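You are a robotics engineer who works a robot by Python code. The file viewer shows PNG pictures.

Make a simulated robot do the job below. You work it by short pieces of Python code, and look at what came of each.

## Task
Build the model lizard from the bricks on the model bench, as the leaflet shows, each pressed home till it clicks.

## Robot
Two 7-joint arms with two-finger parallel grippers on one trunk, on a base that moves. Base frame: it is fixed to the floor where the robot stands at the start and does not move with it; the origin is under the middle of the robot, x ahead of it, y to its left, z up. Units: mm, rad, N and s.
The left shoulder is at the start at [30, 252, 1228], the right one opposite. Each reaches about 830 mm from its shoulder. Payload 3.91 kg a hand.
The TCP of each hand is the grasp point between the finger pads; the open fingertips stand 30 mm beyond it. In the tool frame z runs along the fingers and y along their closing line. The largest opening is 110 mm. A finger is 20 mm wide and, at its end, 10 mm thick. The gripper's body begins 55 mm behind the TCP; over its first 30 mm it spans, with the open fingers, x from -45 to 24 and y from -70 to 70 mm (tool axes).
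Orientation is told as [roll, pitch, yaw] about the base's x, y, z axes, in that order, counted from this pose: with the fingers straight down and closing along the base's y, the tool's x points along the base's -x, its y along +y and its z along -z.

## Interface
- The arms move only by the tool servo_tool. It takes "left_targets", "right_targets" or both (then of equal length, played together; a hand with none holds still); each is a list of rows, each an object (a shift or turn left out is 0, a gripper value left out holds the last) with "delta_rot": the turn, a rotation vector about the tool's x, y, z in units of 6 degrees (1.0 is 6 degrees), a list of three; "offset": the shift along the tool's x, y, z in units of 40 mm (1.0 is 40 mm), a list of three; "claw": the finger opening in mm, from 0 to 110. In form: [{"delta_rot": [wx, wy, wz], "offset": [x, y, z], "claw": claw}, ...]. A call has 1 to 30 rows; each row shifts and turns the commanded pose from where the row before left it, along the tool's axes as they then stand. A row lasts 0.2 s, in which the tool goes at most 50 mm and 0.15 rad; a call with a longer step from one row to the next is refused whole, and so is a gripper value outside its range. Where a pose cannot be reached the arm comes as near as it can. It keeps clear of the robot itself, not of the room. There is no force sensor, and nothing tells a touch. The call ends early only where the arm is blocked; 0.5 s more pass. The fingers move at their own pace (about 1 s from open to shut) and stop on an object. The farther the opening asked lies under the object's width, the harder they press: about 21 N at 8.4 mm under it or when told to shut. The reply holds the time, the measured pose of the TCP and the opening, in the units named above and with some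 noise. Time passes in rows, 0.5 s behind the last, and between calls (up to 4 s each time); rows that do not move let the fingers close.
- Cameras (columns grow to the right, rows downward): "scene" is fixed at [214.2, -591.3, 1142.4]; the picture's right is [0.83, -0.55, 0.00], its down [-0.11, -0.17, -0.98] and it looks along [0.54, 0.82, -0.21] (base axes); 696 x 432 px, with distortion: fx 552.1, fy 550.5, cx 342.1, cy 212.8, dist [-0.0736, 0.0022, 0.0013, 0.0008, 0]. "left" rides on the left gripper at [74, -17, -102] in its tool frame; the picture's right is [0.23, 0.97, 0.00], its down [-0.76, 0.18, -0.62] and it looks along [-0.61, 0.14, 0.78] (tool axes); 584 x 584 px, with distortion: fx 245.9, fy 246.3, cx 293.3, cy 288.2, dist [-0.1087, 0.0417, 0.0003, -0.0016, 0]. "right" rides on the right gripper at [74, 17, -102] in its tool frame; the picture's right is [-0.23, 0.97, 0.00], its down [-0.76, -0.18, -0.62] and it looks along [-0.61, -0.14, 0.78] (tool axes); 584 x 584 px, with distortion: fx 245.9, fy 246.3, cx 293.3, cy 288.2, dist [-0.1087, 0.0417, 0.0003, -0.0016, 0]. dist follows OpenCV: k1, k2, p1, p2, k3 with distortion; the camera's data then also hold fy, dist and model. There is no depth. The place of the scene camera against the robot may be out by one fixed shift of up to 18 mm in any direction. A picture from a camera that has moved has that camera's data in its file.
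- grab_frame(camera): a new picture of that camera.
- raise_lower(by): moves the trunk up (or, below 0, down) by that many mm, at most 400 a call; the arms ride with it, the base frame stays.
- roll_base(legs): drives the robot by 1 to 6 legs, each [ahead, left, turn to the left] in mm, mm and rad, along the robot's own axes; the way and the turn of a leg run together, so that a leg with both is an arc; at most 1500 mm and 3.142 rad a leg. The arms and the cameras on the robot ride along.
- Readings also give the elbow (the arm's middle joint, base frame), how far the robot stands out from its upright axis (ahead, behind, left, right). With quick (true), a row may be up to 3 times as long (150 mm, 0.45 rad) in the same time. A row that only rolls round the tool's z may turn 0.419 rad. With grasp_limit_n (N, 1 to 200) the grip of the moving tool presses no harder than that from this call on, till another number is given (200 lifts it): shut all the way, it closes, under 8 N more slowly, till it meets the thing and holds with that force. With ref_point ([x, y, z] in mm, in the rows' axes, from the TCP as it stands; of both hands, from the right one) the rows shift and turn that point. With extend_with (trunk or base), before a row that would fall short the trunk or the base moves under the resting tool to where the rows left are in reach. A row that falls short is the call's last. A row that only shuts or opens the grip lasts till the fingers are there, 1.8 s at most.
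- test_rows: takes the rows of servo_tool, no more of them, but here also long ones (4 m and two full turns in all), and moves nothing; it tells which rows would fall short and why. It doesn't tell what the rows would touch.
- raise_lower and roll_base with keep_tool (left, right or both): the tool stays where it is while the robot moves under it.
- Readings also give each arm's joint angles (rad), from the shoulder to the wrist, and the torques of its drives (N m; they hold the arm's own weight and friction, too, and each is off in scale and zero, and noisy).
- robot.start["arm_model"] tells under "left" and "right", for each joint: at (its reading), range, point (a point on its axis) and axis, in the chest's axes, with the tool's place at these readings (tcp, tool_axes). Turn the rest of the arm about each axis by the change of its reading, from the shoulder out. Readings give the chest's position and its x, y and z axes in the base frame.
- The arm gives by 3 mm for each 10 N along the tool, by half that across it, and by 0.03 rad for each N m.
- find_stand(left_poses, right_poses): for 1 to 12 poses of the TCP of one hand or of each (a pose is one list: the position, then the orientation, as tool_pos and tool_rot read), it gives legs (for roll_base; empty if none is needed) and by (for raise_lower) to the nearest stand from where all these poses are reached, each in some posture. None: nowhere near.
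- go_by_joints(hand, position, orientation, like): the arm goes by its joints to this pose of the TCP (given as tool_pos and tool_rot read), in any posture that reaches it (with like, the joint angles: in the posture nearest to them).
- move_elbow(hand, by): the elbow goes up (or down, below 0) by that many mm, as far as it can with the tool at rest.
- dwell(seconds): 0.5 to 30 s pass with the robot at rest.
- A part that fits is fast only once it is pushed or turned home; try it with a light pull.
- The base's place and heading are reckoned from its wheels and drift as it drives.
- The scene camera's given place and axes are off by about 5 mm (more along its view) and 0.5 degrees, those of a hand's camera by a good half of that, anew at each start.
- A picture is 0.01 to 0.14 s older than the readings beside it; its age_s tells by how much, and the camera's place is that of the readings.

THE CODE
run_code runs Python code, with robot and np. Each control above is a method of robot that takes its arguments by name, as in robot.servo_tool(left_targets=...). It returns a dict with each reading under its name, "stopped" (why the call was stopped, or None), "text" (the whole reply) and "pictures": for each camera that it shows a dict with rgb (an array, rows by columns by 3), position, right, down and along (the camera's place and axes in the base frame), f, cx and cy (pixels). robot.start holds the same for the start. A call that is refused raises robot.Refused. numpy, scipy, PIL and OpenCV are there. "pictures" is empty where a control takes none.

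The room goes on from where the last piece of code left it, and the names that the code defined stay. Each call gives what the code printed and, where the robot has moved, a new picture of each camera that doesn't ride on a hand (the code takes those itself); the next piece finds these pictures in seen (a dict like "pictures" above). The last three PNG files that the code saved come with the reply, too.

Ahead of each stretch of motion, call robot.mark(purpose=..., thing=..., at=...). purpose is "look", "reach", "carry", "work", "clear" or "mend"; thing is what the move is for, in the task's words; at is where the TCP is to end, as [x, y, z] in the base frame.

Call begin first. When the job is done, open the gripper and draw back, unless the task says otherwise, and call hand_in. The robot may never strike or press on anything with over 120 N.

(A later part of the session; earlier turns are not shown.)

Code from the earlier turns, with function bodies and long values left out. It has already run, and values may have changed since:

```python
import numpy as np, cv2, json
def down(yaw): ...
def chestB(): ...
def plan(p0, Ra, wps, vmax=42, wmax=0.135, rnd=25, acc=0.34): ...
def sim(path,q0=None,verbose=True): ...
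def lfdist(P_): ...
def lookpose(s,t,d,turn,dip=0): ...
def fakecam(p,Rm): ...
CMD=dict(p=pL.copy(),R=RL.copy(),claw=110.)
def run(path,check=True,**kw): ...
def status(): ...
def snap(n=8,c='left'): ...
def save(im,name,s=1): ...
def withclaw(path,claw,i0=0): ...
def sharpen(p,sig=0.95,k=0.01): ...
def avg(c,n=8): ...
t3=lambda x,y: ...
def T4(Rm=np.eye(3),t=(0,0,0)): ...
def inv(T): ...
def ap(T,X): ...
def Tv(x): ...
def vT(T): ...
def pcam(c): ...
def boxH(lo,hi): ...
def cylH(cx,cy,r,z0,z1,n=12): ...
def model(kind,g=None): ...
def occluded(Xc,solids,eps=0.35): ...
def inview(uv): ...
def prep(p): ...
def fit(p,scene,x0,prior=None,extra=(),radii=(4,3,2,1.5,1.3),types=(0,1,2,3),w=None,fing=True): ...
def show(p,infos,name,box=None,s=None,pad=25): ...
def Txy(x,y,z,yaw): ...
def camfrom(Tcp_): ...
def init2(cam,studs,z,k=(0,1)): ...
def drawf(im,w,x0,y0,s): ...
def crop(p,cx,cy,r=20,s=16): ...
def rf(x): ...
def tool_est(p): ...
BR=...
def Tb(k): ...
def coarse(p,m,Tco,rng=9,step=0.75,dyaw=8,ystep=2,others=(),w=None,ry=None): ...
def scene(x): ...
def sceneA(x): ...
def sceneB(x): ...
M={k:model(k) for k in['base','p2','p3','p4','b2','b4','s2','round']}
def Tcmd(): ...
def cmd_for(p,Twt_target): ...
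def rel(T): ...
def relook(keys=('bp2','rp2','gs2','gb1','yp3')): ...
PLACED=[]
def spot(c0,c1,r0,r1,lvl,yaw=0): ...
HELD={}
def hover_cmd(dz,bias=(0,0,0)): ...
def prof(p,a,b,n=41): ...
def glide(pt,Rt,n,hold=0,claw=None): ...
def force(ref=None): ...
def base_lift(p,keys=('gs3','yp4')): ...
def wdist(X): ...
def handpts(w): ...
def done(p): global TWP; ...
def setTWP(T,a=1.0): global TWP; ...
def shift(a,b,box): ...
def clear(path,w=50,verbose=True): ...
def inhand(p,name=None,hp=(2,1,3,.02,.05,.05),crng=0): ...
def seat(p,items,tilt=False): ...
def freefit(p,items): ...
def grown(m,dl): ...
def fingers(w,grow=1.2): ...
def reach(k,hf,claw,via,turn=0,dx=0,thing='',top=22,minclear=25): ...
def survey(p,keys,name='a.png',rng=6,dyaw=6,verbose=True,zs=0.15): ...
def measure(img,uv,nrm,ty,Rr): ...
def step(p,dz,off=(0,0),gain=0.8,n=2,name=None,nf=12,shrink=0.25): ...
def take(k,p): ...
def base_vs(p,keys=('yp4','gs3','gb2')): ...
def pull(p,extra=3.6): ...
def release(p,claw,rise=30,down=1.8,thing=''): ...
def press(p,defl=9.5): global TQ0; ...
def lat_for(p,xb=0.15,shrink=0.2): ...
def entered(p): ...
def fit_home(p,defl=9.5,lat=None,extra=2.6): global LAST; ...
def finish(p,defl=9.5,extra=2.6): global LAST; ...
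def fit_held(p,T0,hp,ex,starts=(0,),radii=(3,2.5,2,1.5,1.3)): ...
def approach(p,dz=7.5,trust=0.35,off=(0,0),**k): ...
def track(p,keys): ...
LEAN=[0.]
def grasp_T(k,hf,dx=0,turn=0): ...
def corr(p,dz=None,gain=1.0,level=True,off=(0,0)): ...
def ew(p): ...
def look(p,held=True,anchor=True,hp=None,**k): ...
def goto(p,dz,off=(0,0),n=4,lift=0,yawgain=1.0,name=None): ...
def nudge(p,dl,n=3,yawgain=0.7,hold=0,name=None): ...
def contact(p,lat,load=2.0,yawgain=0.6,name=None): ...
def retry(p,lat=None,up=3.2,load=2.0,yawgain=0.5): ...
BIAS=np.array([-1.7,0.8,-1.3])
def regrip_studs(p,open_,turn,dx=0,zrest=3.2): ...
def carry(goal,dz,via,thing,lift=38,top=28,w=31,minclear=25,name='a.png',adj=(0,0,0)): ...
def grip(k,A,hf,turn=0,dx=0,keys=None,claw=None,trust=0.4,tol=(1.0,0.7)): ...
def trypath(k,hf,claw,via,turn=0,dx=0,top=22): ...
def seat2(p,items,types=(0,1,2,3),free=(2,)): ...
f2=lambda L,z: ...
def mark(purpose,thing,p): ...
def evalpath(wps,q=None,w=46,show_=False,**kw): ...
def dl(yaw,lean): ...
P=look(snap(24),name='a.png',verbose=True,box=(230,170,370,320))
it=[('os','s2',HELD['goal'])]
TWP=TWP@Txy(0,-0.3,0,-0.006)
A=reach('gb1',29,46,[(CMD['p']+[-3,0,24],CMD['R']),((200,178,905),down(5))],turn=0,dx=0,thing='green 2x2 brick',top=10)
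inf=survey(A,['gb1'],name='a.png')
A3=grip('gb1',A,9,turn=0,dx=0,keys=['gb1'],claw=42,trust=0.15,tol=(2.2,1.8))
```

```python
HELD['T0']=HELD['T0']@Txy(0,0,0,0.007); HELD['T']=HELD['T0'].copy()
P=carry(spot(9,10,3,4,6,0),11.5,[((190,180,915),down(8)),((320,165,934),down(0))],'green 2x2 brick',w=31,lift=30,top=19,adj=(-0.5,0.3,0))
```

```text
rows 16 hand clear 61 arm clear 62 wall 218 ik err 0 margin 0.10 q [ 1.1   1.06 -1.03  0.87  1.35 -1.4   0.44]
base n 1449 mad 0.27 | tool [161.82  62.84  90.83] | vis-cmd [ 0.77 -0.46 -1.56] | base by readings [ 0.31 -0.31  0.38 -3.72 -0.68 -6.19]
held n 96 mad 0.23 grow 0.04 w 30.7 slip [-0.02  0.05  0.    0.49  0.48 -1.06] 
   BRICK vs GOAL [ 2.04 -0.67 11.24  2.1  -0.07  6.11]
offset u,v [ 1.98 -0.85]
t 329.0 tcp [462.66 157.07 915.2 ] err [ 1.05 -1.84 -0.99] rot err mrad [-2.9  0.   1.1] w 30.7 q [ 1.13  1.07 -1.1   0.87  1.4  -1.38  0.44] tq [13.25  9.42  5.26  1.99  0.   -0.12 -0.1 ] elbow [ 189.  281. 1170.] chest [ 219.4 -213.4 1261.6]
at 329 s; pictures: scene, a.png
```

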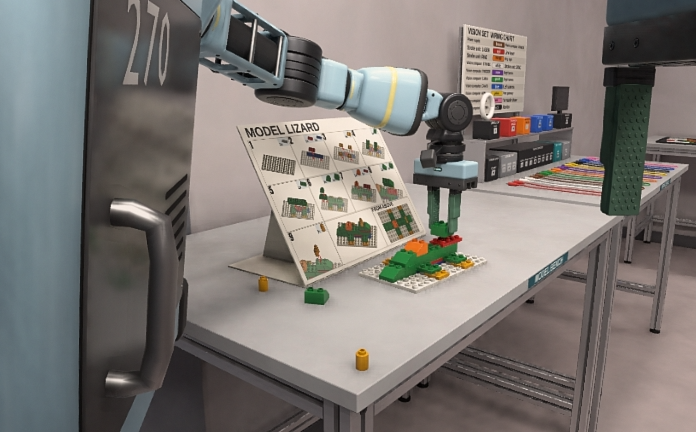

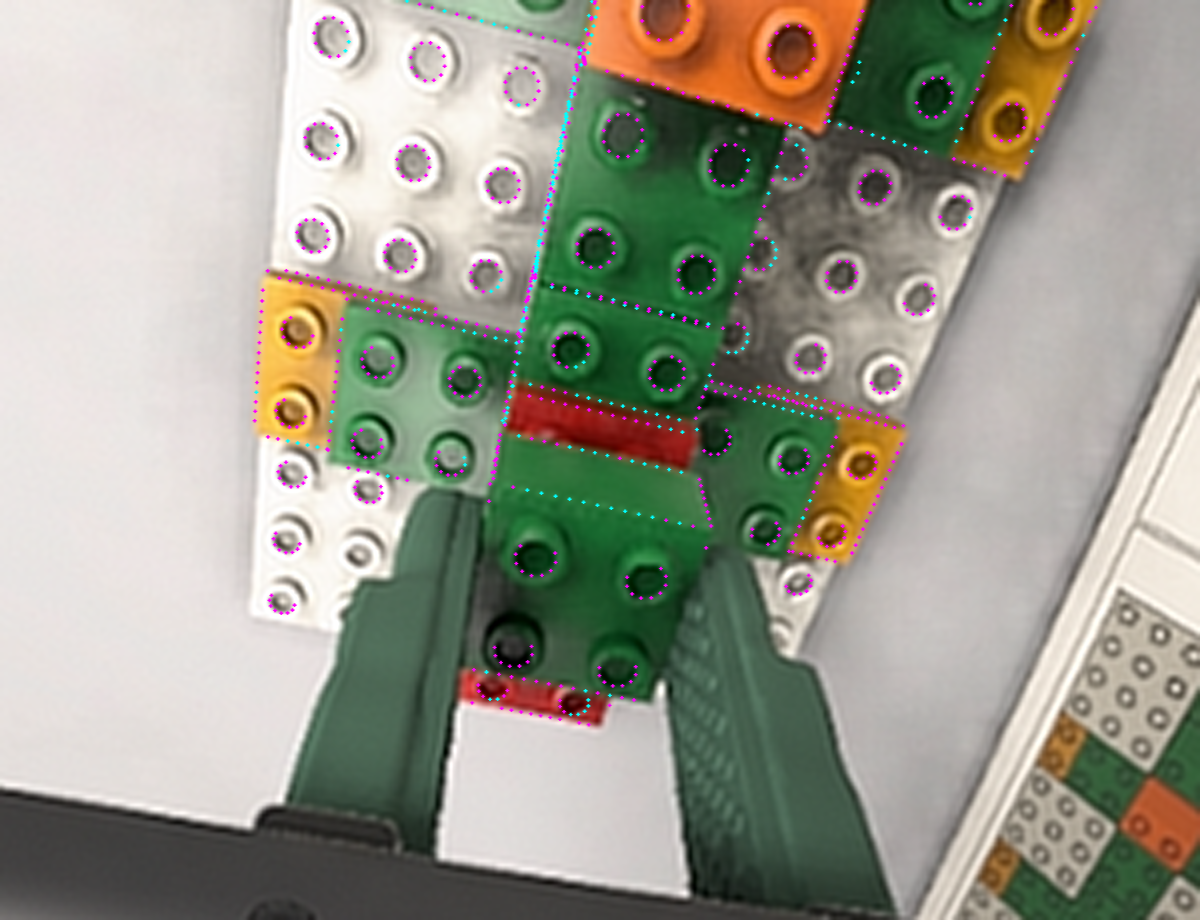

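```python
seat2(P,[x for x in PLACED if x[0] in('os',)],types=(0,)); seat2(P,[x for x in PLACED if x[0] in('os',)],types=(0,),free=(0,1,2))
P=nudge(P,[-0.8,0.1,-6.0],6,yawgain=0.5); status()
```

```text
os (0,) [-0.   -0.   -0.27] sd [0.  0.  0.3] n 24 mad 0.15
   os (0,) [-0.03 -0.23  1.11] sd [0.04 0.1  0.66] n 24 mad 0.13
cmd [-0.8  0.1 -6. ] -> offset u,v [ 1.41 -1.03] z 5.85 rot [ 2.42 -0.58  5.56] vis-cmd [ 0.96 -0.78 -0.95]
t 330.4 tcp [461.54 157.85 908.6 ] err [ 0.73 -1.19 -1.59] rot err mrad [-2.5 -0.2  4.2] w 30.7 q [ 1.12  1.06 -1.1   0.86  1.4  -1.36  0.44] tq [13.16  9.64  5.33  1.37  0.11 -0.13 -0.18] elbow [ 186.  282. 1169.] chest [ 219.4 -213.5 1261.6]
at 330 s; pictures: scene
```

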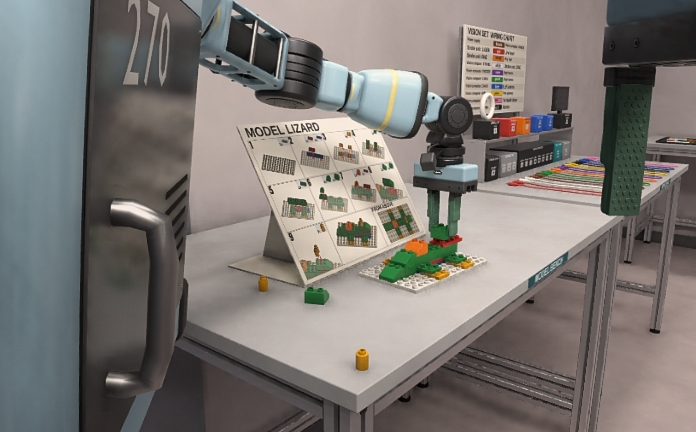

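```python
P=nudge(P,[-1.0,0.7,-0.7],3,yawgain=0.4); status()
```

```text
cmd [-1.   0.7 -0.7] -> offset u,v [-0.79  1.  ] z 5.11 rot [ 0.87 -1.    0.35] vis-cmd [-0.22  0.67 -0.98]
t 331.3 tcp [460.09 159.57 908.9 ] err [ 0.27 -0.18 -0.59] rot err mrad [-0.1 -1.7 -0.6] w 30.7 q [ 1.11  1.07 -1.1   0.88  1.4  -1.36  0.44] tq [12.67  9.82  5.4   1.54  0.12 -0.14 -0.13] elbow [ 188.  287. 1172.] chest [ 219.4 -213.5 1261.6]
at 331 s; pictures: scene
```

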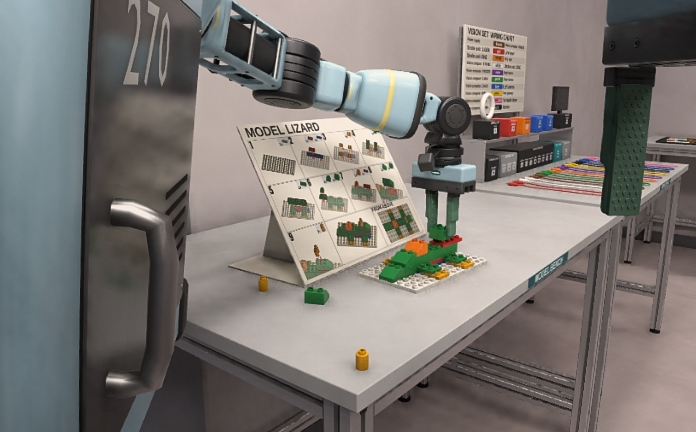

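```python
ok=fit_home(P,10.5,lat=np.array([0.8,-0.8]),extra=3.2); P=LAST; print(ok); status()
save(P['rgb'][130:330,200:400],'a.png',5)
```

```text
lateral [ 0.8 -0.8]
contact: lat [ 0.8 -0.8] -> offset u,v [0.57 0.05] z 2.12 rot [ 2.05 -3.16 -3.48] vis-cmd [0.23 0.41 0.13]
press: tool [160.31  63.63  78.38] dropped 3.32 vis-cmd [0.3  0.42 9.29] F 21.4 w 30.7 brick [ 0.61  0.13 -1.21  1.97 -2.32 -2.05]
  seat gb1 dz -0.38 tilt [0. 0.] sd 0.07 n 79 mad 0.23
pull: hand moved against base [0.1  0.   0.05] base by readings [ 0.36 -1.06  0.52 -1.93 -3.52 -5.22] brick [-0.06 -0.01  0.01  1.34  1.66 -1.9 ] F -1.5
True
t 334.4 tcp [461.18 156.71 902.3 ] err [ 0.53 -2.25 -3.08] rot err mrad [-0.2 -4.1 -0.4] w 30.7 q [ 1.1   1.06 -1.09  0.86  1.39 -1.35  0.43] tq [13.77  9.36  5.72  1.34  0.11 -0.21 -0.16] elbow [ 188.  282. 1163.] chest [ 221.  -213.8 1260.5]
at 334 s; pictures: scene, a.png
```

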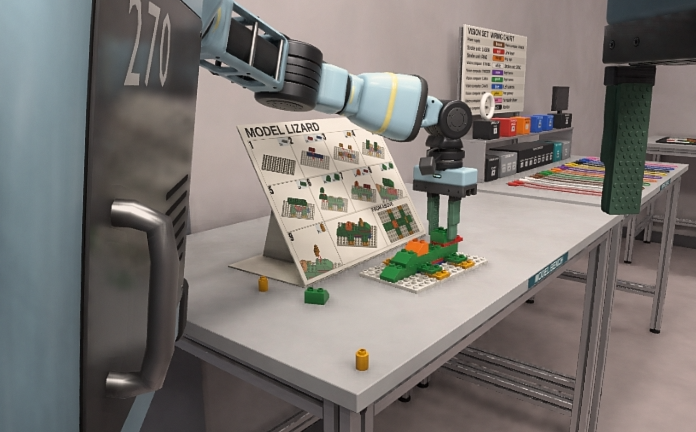

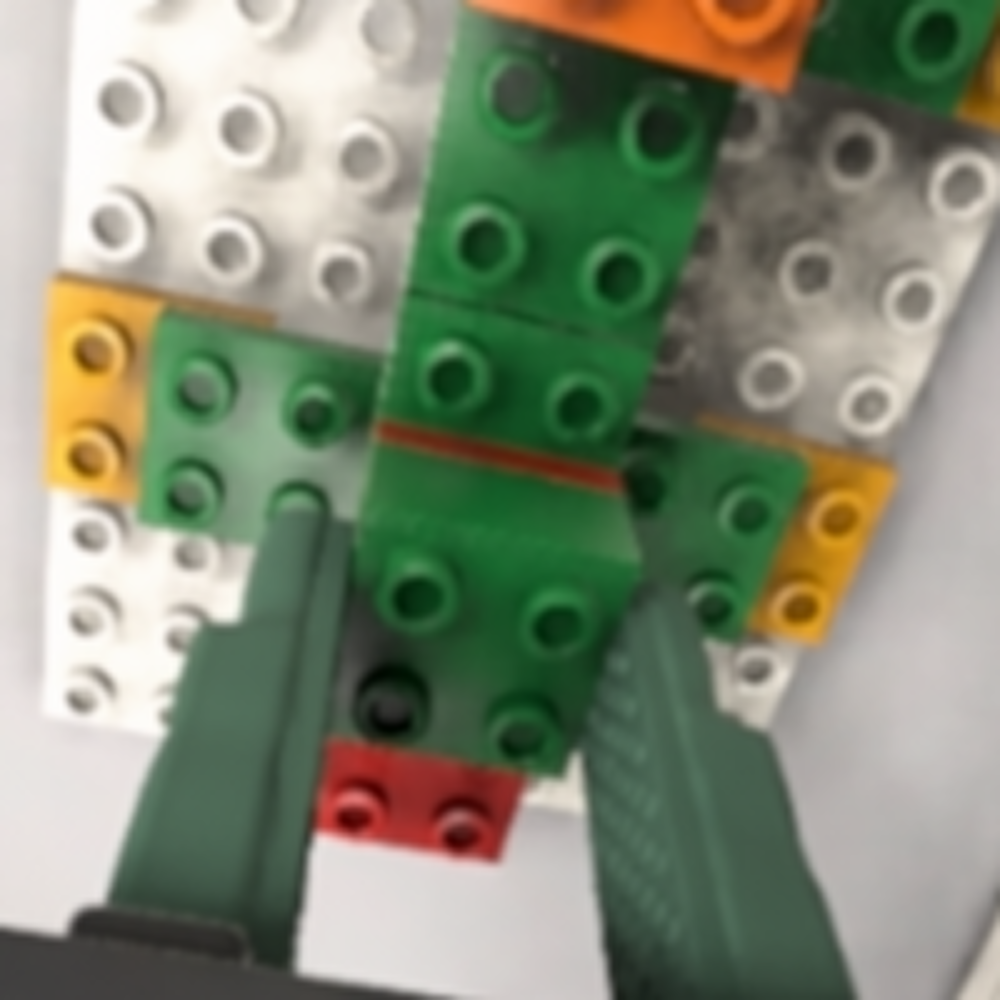

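```python
release(P,41,down=1.8,thing='green 2x2 brick'); LEAN[0]=8
BR['gs1'][1:3]=[174,216]
A=reach('gs1',29,46,[(CMD['p']+[-3,0,22],CMD['R']),((330,165,925),down(8))],turn=180,dx=3,thing='green slope',top=12,minclear=15)
inf=survey(A,['gs1'],name='a.png')
save(A['rgb'],'b.png',2)
```

```text
rows 10 hand clear 40 arm clear 60 wall 225 ik err 0 margin 0.25 q [ 0.65  1.68 -1.33  2.26  0.9  -0.98  2.09]
t 338.2 tcp [169.99 211.64 877.8 ] err [ 1.06 -0.29 -1.68] rot err mrad [-2.   1.9  0.3] w 45.5 q [ 0.62  1.68 -1.3   2.26  0.91 -0.96  2.08] tq [ 4.41 12.3   4.28  2.53  0.   -0.24 -0.14] elbow [ 115.  432. 1268.] chest [ 220.6 -213.8 1260.6]
plane dz 0.04 tilt [ 0.18 -0.11] mad 0.26
  gs1 [175.   217.09] yaw -154.1 n 146 mad 0.26 moved [1.   1.09]
at 338 s; pictures: scene, a.png, b.png
```

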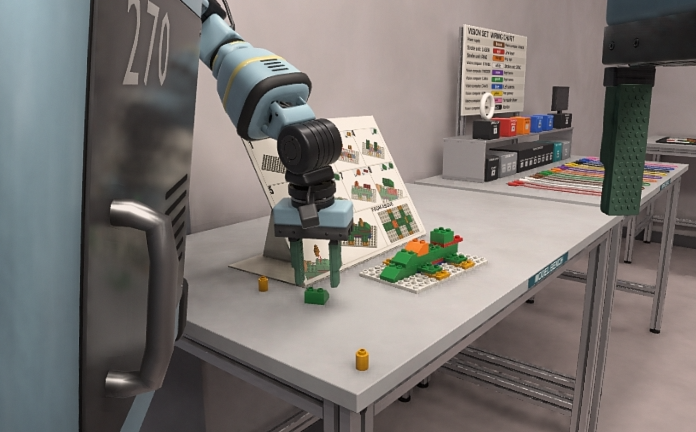

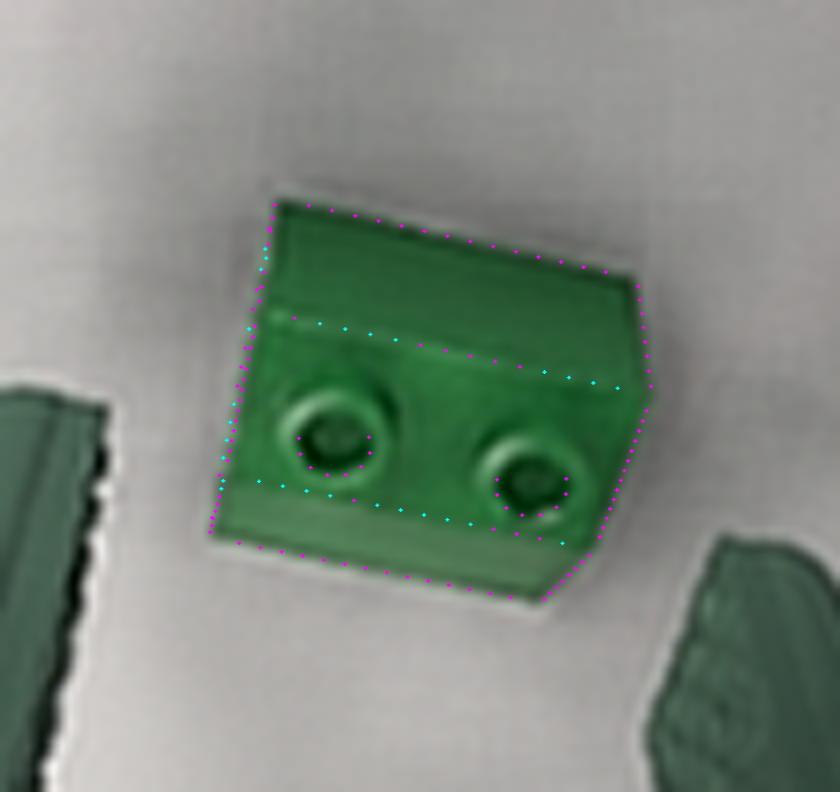

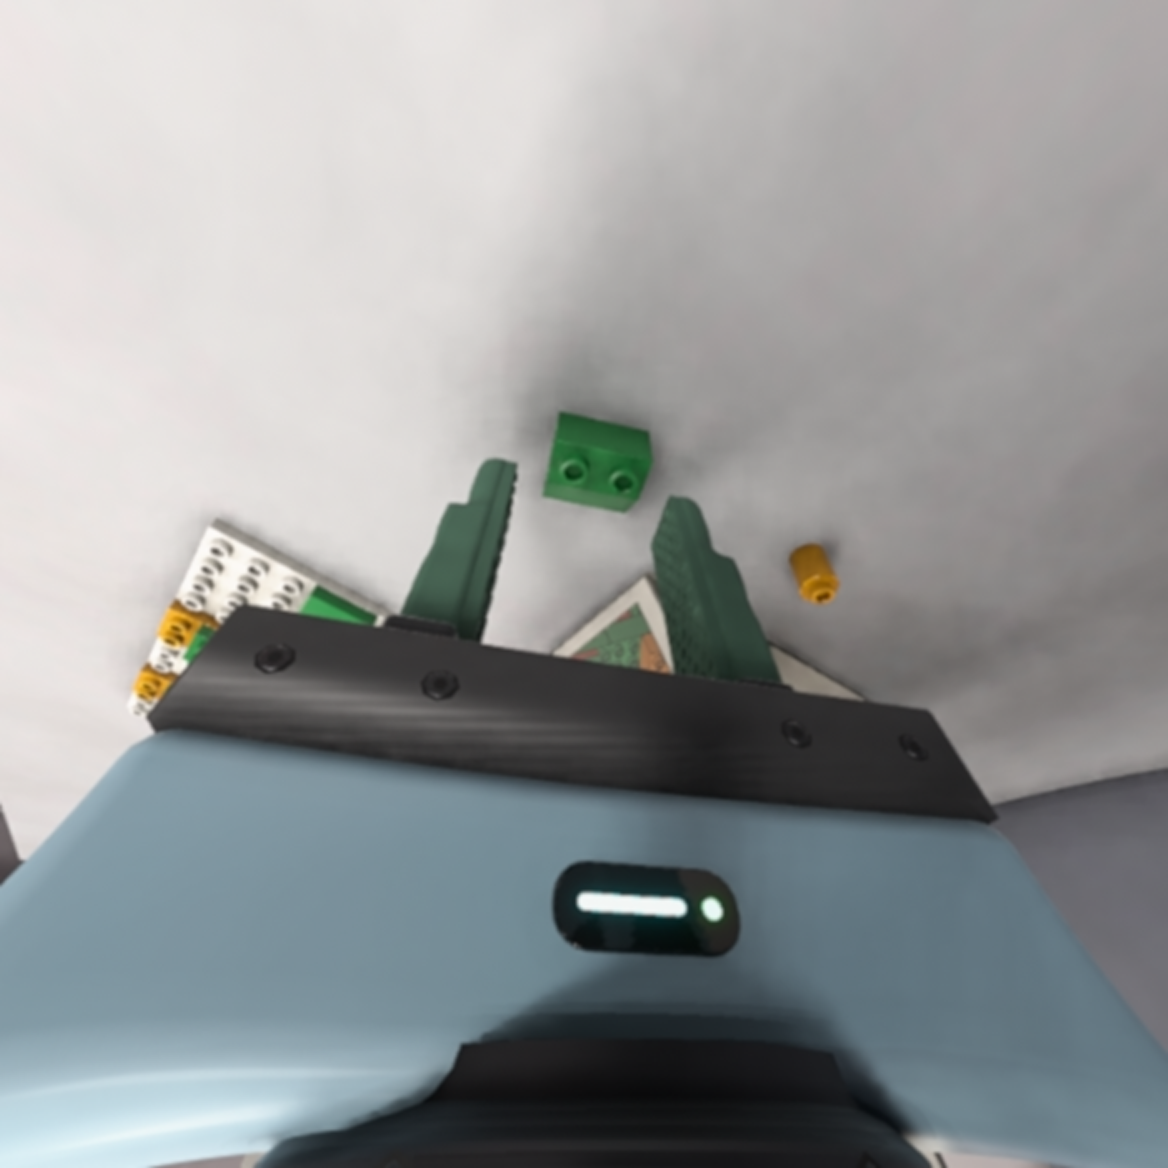

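```python
A3=grip('gs1',A,9,turn=180,dx=1.5,keys=['gs1','yr1'],claw=42,trust=0.3,tol=(2.0,1.8)); status()
save(A3['rgb'][130:330,200:440],'a.png',4)
```

```text
before closing, off by [-2.5   1.23  0.98]
w 30.6
plane dz -0.00 tilt [-0.02  0.01] mad 0.19
  gs1 [174.45 217.99] yaw -154.4 n 84 mad 0.20 moved [0.59 1.52]
  yr1 [151.97 317.  ] yaw -0.0 n 50 mad 0.19 moved [0.26 1.37]
brick in tool [  -0.9    -0.43  -41.26    0.6  -143.33   -3.72]
t 341.0 tcp [168.61 213.55 857.1 ] err [-0.3  -1.17 -2.15] rot err mrad [-0.2 -2.3 -0.7] w 30.6 q [ 0.59  1.63 -1.32  2.21  0.85 -0.95  2.11] tq [ 3.6  13.21  4.21  2.39  0.02 -0.18 -0.17] elbow [ 118.  429. 1256.] chest [ 220.6 -213.8 1260.6]
at 341 s; pictures: scene, a.png
```

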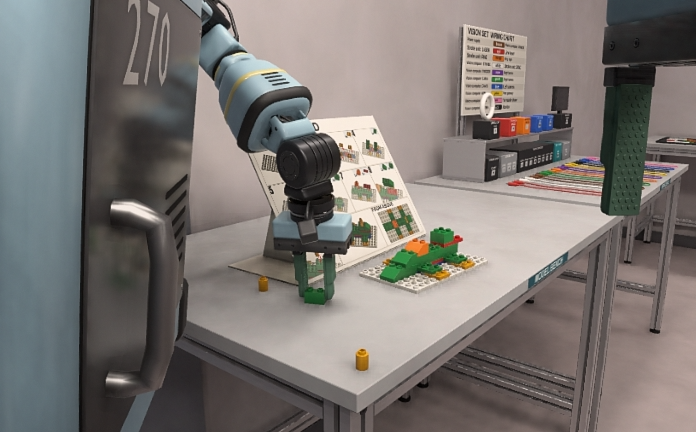

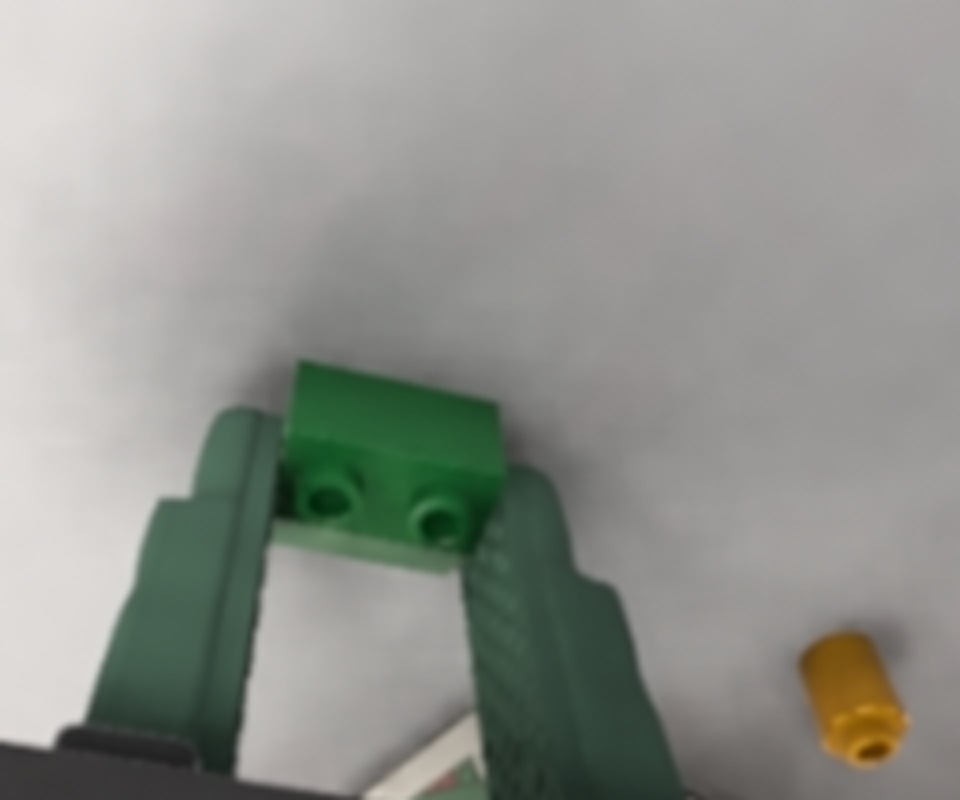

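```python
HELD['goal']=spot(11,12,3,4,6,180); h,hR=hover_cmd(11.5,bias=-BIAS); print(h)
P=carry(HELD['goal'],11.5,[((290,130,922),dl(10,8)),(h+[4,-50,18],)],'green slope',w=31,lift=30,top=17,adj=(1.2,0.3,0))
```

```text
[487.44 156.28 915.7 ]
rows 17 hand clear 36 arm clear 54 wall 226 ik err 0 margin 0.25 q [ 1.06  1.06 -0.98  0.89  1.26 -1.27  0.46]
base n 1065 mad 0.22 | tool [188.57  64.19  90.15] | vis-cmd [ 0.5   0.86 -1.76] | base by readings [-0.37 -1.1   0.18 -2.14  1.07 -5.72]
held n 68 mad 0.35 grow 0.13 w 30.6 slip [ 0.08  0.05 -0.04 -0.64  3.09  0.45] 
   BRICK vs GOAL [-3.24 -0.8  11.   -4.23  2.38  6.97]
offset u,v [3.3  0.51]
t 344.7 tcp [489.21 155.74 913.2 ] err [ 0.57 -0.84 -2.5 ] rot err mrad [ 1.8  2.2 -0.2] w 30.6 q [ 1.11  1.05 -1.07  0.85  1.31 -1.25  0.45] tq [13.18  9.72  5.2   1.91  0.05 -0.02 -0.14] elbow [ 185.  282. 1169.] chest [ 218.7 -213.4 1262.9]
at 345 s; pictures: scene, a.png
```

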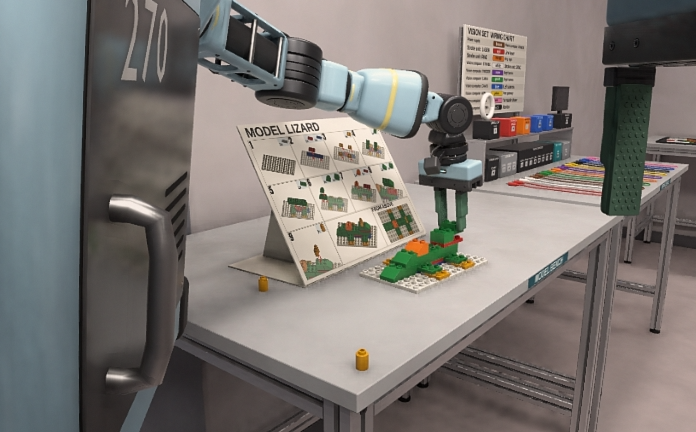

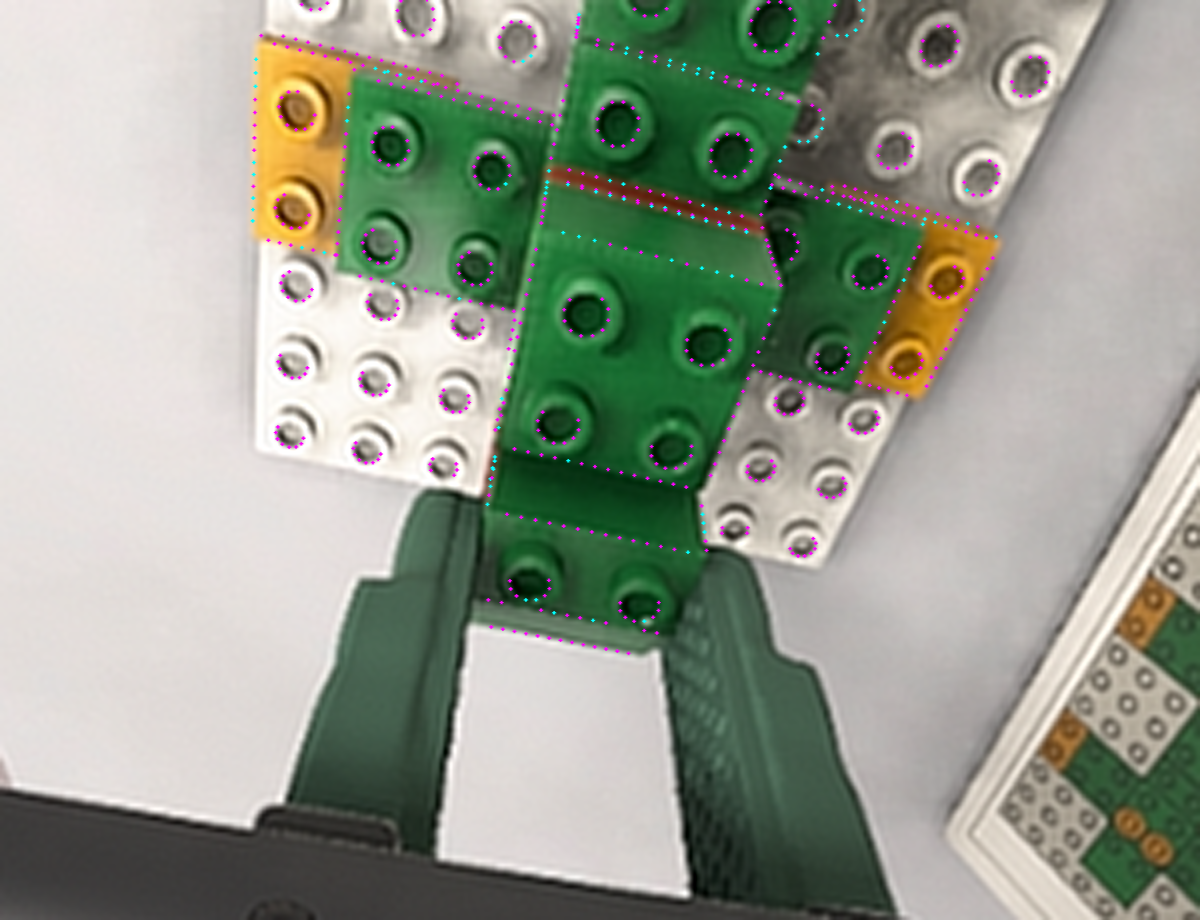

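```python
seat2(P,[x for x in PLACED if x[0] in('gb1',)],types=(0,))
P=nudge(P,[-2.2,-0.25,-6.0],6,yawgain=0.5); status()
```

```text
gb1 (0,) [ 0.  -0.  -0.2] sd [0.  0.  0.1] n 36 mad 0.20
cmd [-2.2  -0.25 -6.  ] -> offset u,v [1.27 0.17] z 5.55 rot [-3.81  1.32  7.07] vis-cmd [ 0.73  0.67 -1.19]
t 346.3 tcp [487.92 154.68 909.  ] err [ 1.49 -1.72 -0.7 ] rot err mrad [2.9 2.3 3.3] w 30.6 q [ 1.1   1.05 -1.07  0.85  1.31 -1.24  0.46] tq [13.83  9.37  5.09  1.64 -0.09 -0.09 -0.1 ] elbow [ 188.  280. 1163.] chest [ 218.7 -213.4 1262.9]
at 346 s; pictures: scene
```

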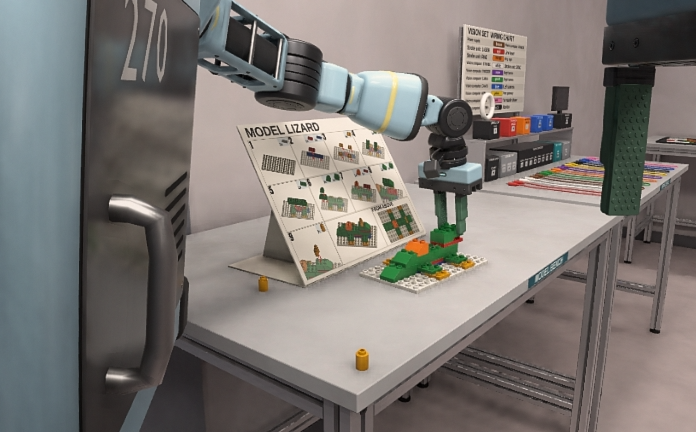

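```python
ok=fit_home(P,10.5,lat=np.array([-0.85,-0.1]),extra=3.6); P=LAST; print(ok); status()
save(P['rgb'][130:330,200:400],'a.png',5)
```

```text
lateral [-0.85 -0.1 ]
contact: lat [-0.85 -0.1 ] -> offset u,v [0.84 0.12] z 2.47 rot [ 4.05 11.3   0.09] vis-cmd [0.78 1.03 0.21]
NOT ENTERED
False
t 347.6 tcp [486.37 154.75 904.6 ] err [ 0.81 -1.62 -0.55] rot err mrad [-3.4 -4.5 -1.5] w 30.6 q [ 1.08  1.06 -1.07  0.88  1.32 -1.22  0.46] tq [10.69  9.28  4.01  1.58  0.02 -0.25 -0.11] elbow [ 183.  286. 1165.] chest [ 218.3 -213.6 1262.9]
at 348 s; pictures: scene, a.png
```

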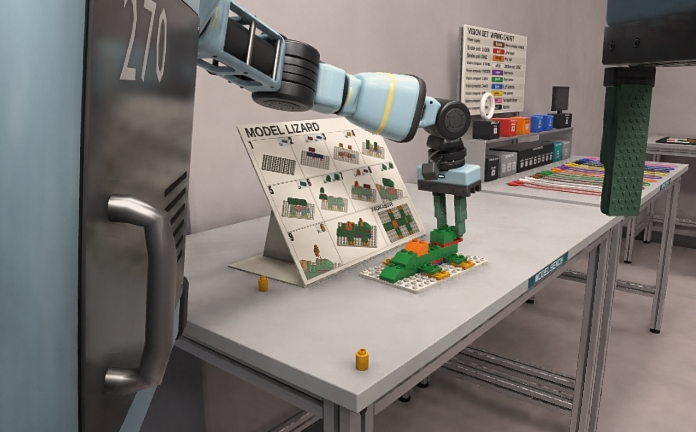

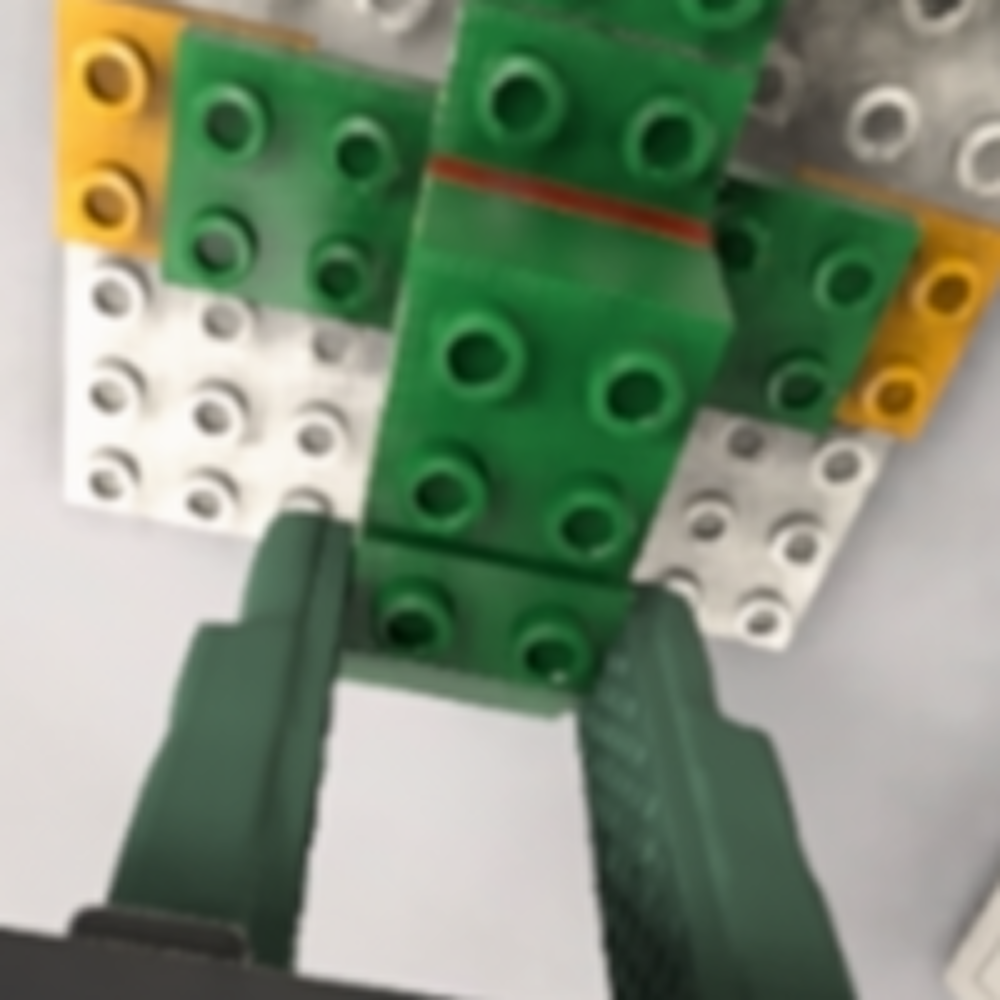

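```python
mark('work','green slope',P['Twt'][:3,3]-[0,0,3]); P0=P
P=press(P0,10.0); seat2(P,[('gs1','s2',HELD['goal'])]+[x for x in PLACED if x[0] in('gb1',)],types=(0,))
if P0['Tpt'][2,3]-P['Tpt'][2,3]>3.0: P=pull(P,3.6)
status(); save(P['rgb'][130:330,200:400],'a.png',5)
```

```text
press: tool [185.99  63.8   78.37] dropped 3.19 vis-cmd [0.97 0.9  9.28] F 18.2 w 30.6 brick [-1.07 -0.17 -0.68  2.23  7.46  0.6 ]
  seat gs1 dz 0.58 tilt [-0.  0.] sd 0.07 n 39 mad 0.13
   gs1 (0,) [-0.   -0.   -0.27] sd [0.   0.   0.11] n 16 mad 0.16
   gb1 (0,) [ 0.   -0.    0.03] sd [0.   0.   0.09] n 34 mad 0.20
pull: hand moved against base [ 0.46 -0.03  0.03] base by readings [ -0.45  -2.03   0.82  -2.64 -12.71  -8.21] brick [ -0.09   0.03   0.02  -0.01 -11.51  -1.32] F -0.9
t 349.7 tcp [485.97 154.46 905.5 ] err [ 0.4  -1.91 -0.27] rot err mrad [-3.6 -6.4 -1.5] w 30.6 q [ 1.08  1.06 -1.06  0.88  1.31 -1.22  0.46] tq [13.69 10.46  5.47  1.81 -0.06 -0.02 -0.08] elbow [ 187.  283. 1166.] chest [ 219.6 -213.6 1261.7]
at 350 s; pictures: scene, a.png
```

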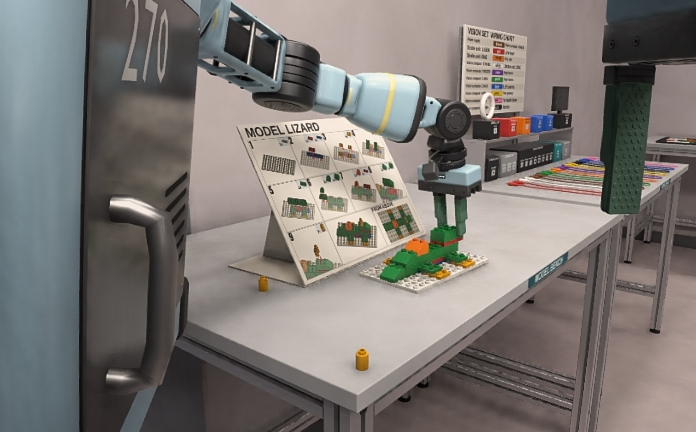

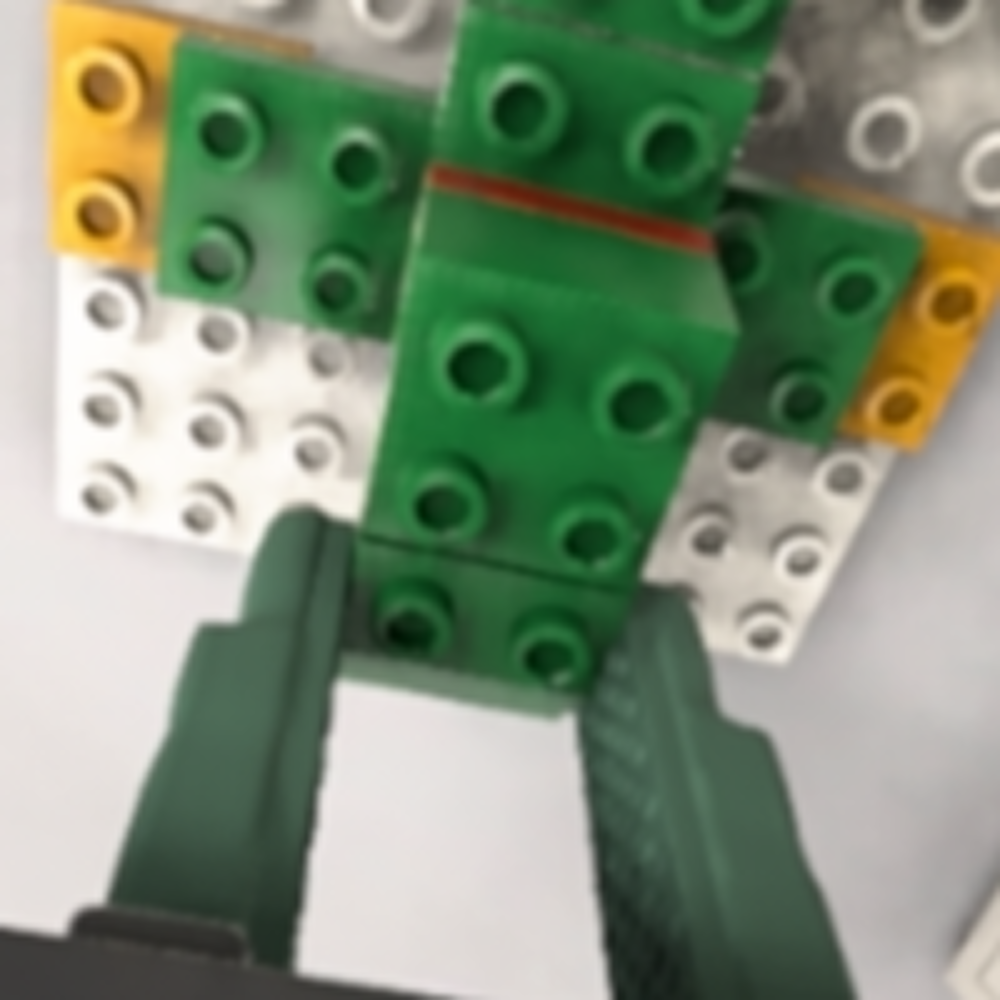

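```python
def seam(p,x0,z,ys=np.linspace(54,74,21)):
    xs=np.arange(-3,5.01,.25); X=np.array([[x0+x,y,z] for x in xs for y in ys]); uv=pcam(ap(p['Tcp'],X)).astype(np.float32)
    g=cv2.remap(p['rgb'].astype(np.float32)[...,1],uv[None,:,0],uv[None,:,1],cv2.INTER_CUBIC).reshape(len(xs),-1).mean(1); g=(g/255)**2.2
    base=np.interp(xs,[xs[2],xs[-3]],[g[:5].mean(),g[-5:].mean()]); d=1-g/base
    return 'width %.2f centre %.2f'%(d.sum()*.25,(d.clip(0)**2*xs).sum()/(d.clip(0)**2).sum())
print('contact',seam(P0,176,57.6)); print('now',seam(P,176,57.6)); print('body seam',seam(P,128,32))
m=M['round']; print(m['H'],[ (t,m['X'][m['ty']==t][:,2].min().round(2),m['X'][m['ty']==t][:,2].max().round(2),np.linalg.norm(m['X'][m['ty']==t][:,:2],axis=1).mean().round(2),(m['ty']==t).sum()) for t in np.unique(m['ty'])])
print(BR)
```

```text
contact width 1.76 centre 0.79
now width -0.23 centre 0.08
body seam width -0.59 centre 3.78
19.2 [(np.int64(0), np.float64(23.2), np.float64(23.2), np.float64(2.84), np.int64(12)), (np.int64(1), np.float64(18.87), np.float64(18.87), np.float64(7.75), np.int64(32)), (np.int64(2), np.float64(0.55), np.float64(0.55), np.float64(7.75), np.int64(32))]
{'gs1': ['s2', np.float64(174.44943671665365), np.float64(217.9901659805329), np.float64(-2.6948542255637853)], 'yr1': ['round', np.float64(151.96853017086073), np.float64(317.0028633752394), np.float64(-7.069301293666823e-11)], 'yr2': ['round', np.float64(46.42597284437124), np.float64(29.366147704290416), np.float64(1.864237714906911e-09)]}
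at 350 s; pictures: none, as the robot has not moved
```

```python
for L,yw in [(8,-4),(12,-4),(15,-4),(12,6),(12,-14)]:
    LEAN[0]=L; BR['yr1'][3]=np.radians(yw); T=grasp_T('yr1',9,0,0); tp,tR=T[:3,3]-BIAS,T[:3,:3]
    wps=[(CMD['p']+[-2,0,26],CMD['R']),(np.array([340,160,928.]),dl(-4,9)),(np.array([175,175,905.]),dl(yw,L)),(np.array([135,260,895.]),tR),(tp+[0,0,30],tR),(tp,tR)]
    print(L,yw,evalpath(wps,w=34))
```

```text
8 -4 (15, array([ 18.26,  11.21,  -0.46,   0.16,  -0.25, 207.  ]), array([  84.,  452., 1323.]), array([ 0.56,  1.87, -1.6 ,  2.2 ,  0.66, -0.51,  1.64]))
12 -4 (15, array([ 26.76,  17.01,   6.05,   0.12,  -0.25, 205.68]), array([  82.,  454., 1322.]), array([ 0.57,  1.87, -1.65,  2.23,  0.42, -0.54,  1.84]))
15 -4 (15, array([ 33.13,  21.49,  11.02,   0.1 ,  -0.25, 205.17]), array([  82.,  454., 1320.]), array([ 0.57,  1.87, -1.68,  2.25,  0.25, -0.57,  1.98]))
12 6 (15, array([ 27.77,  17.8 ,  14.54,   0.12,  -0.25, 207.28]), array([  86.,  452., 1319.]), array([ 0.56,  1.86, -1.62,  2.24,  0.45, -0.6 ,  2.  ]))
12 -14 (15, array([ 25.17,  11.44,  -4.93,   0.13,  -0.25, 204.03]), array([  79.,  456., 1324.]), array([ 0.59,  1.88, -1.68,  2.21,  0.41, -0.48,  1.67]))
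at 350 s; pictures: none, as the robot has not moved
```

```python
def handpts(w):
    P_=[[x,y*(w/2+10),30] for x in(-10,10) for y in(-1,1)]+[[x,y*(w/2+18),z] for x in(-10,10) for y in(-1,1) for z in(8,-30)]
    P_+=[[x,y,z] for x in(-45,-22,0,24) for y in np.linspace(-70,70,11) for z in(-55,-75,-95)]+[[x,y,z] for x in(50,105) for y in(-45,12) for z in(-80,-135)]
    return np.array(P_,float)
for L in (12,16,20):
  for yw in (0,15,30,45,60):
    LEAN[0]=L; BR['yr1'][3]=np.radians(yw); T=grasp_T('yr1',9.5,0,0); tp,tR=T[:3,3]-BIAS,T[:3,:3]
    wps=[(CMD['p']+[-2,0,26],CMD['R']),(np.array([340,160,928.]),dl(-4,9)),(np.array([170,170,903.]),dl(yw*.7,L)),(np.array([120,260,890.]),tR),(tp+[0,0,24],tR),(tp,tR)]
    e=evalpath(wps,w=34); print(L,yw,e[0],e[1],e[3])
```

```text
12 0 15 [ 27.28  17.55  10.76   0.1   -0.25 208.52] [ 0.53  1.87 -1.61  2.23  0.42 -0.56  1.92]
12 15 15 [ 28.24  16.17  12.18   0.09  -0.25 209.68] [ 0.52  1.85 -1.57  2.24  0.49 -0.64  2.13]
12 30 15 [ 27.87  12.45  10.97   0.1   -0.25 210.79] [ 0.52  1.83 -1.53  2.25  0.58 -0.72  2.33]
12 45 16 [ 26.23   5.6    2.71   0.11  -0.25 211.69] [ 0.53  1.81 -1.5   2.24  0.69 -0.78  2.51]
12 60 17 [ 23.4    0.54   0.73   0.13  -0.25 212.74] [ 0.53  1.8  -1.47  2.22  0.8  -0.82  2.69]
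16 0 15 [ 35.83  24.22  17.44   0.07  -0.25 208.53] [ 0.52  1.86 -1.64  2.26  0.22 -0.61  2.1 ]
16 15 15 [ 36.83  23.    18.72   0.07  -0.25 210.86] [ 0.5   1.83 -1.59  2.28  0.33 -0.71  2.28]
16 30 15 [ 36.2   18.98  14.53   0.07  -0.27 212.5 ] [ 0.5   1.81 -1.54  2.28  0.46 -0.8   2.44]
16 45 16 [ 34.02  12.04   7.39   0.09  -0.26 213.88] [ 0.51  1.78 -1.49  2.26  0.6  -0.88  2.6 ]
16 60 17 [ 30.42   5.09   6.37   0.11  -0.25 215.43] [ 0.52  1.76 -1.45  2.24  0.74 -0.93  2.75]
20 0 15 [ 44.26  30.99  24.21   0.05  -0.25 209.63] [ 0.5   1.84 -1.66  2.28  0.04 -0.68  2.25]
20 15 15 [ 45.2   29.85  22.48   0.04  -0.25 212.6 ] [ 0.48  1.81 -1.59  2.3   0.19 -0.8   2.39]
20 30 15 [ 44.26  25.62  17.74   0.05  -0.29 214.63] [ 0.48  1.78 -1.53  2.3   0.36 -0.9   2.53]
20 45 16 [ 41.52  18.7   12.43   0.07  -0.27 216.54] [ 0.49  1.75 -1.48  2.29  0.52 -0.98  2.67]
20 60 17 [ 37.16  10.66  10.13   0.1   -0.25 218.68] [ 0.51  1.73 -1.44  2.26  0.69 -1.04  2.81]
at 350 s; pictures: none, as the robot has not moved
```

```python
release(P,41,down=2.3,thing='green slope'); TWP=TWP@Txy(-0.8,-0.5,0,-0.003)
LEAN[0]=17; BR['yr1'][1:]=[152,316,np.radians(4)]
A=reach('yr1',29,39,[(CMD['p']+[-2,0,27],CMD['R']),((340,160,928),dl(-4,11)),((170,170,903),dl(3,17)),((120,260,890),)],turn=0,dx=0,thing='yellow round brick (eye)',top=8,minclear=18)
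inf=survey(A,['yr1'],name='a.png')
save(A['rgb'],'b.png',2)
```

```text
rows 15 hand clear 26 arm clear 41 wall 209 ik err 0 margin 0.06 q [ 0.5   1.91 -1.6   2.32  0.25 -0.65  2.15]
t 353.8 tcp [143.17 315.72 877.3 ] err [-1.05  1.18 -1.08] rot err mrad [-1.3  4.6 -2. ] w 38.6 q [ 0.59  1.92 -1.67  2.33  0.25 -0.64  2.12] tq [ 0.44 13.31  2.05  2.52 -0.03 -0.41 -0.12] elbow [  74.  454. 1334.] chest [ 221.8 -215.  1260.2]
plane dz -0.03 tilt [ 0.02 -0.02] mad 0.17
  yr1 [153.47 316.12] yaw 4.0 n 51 mad 0.17 moved [1.47 0.12]
at 354 s; pictures: scene, a.png, b.png
```

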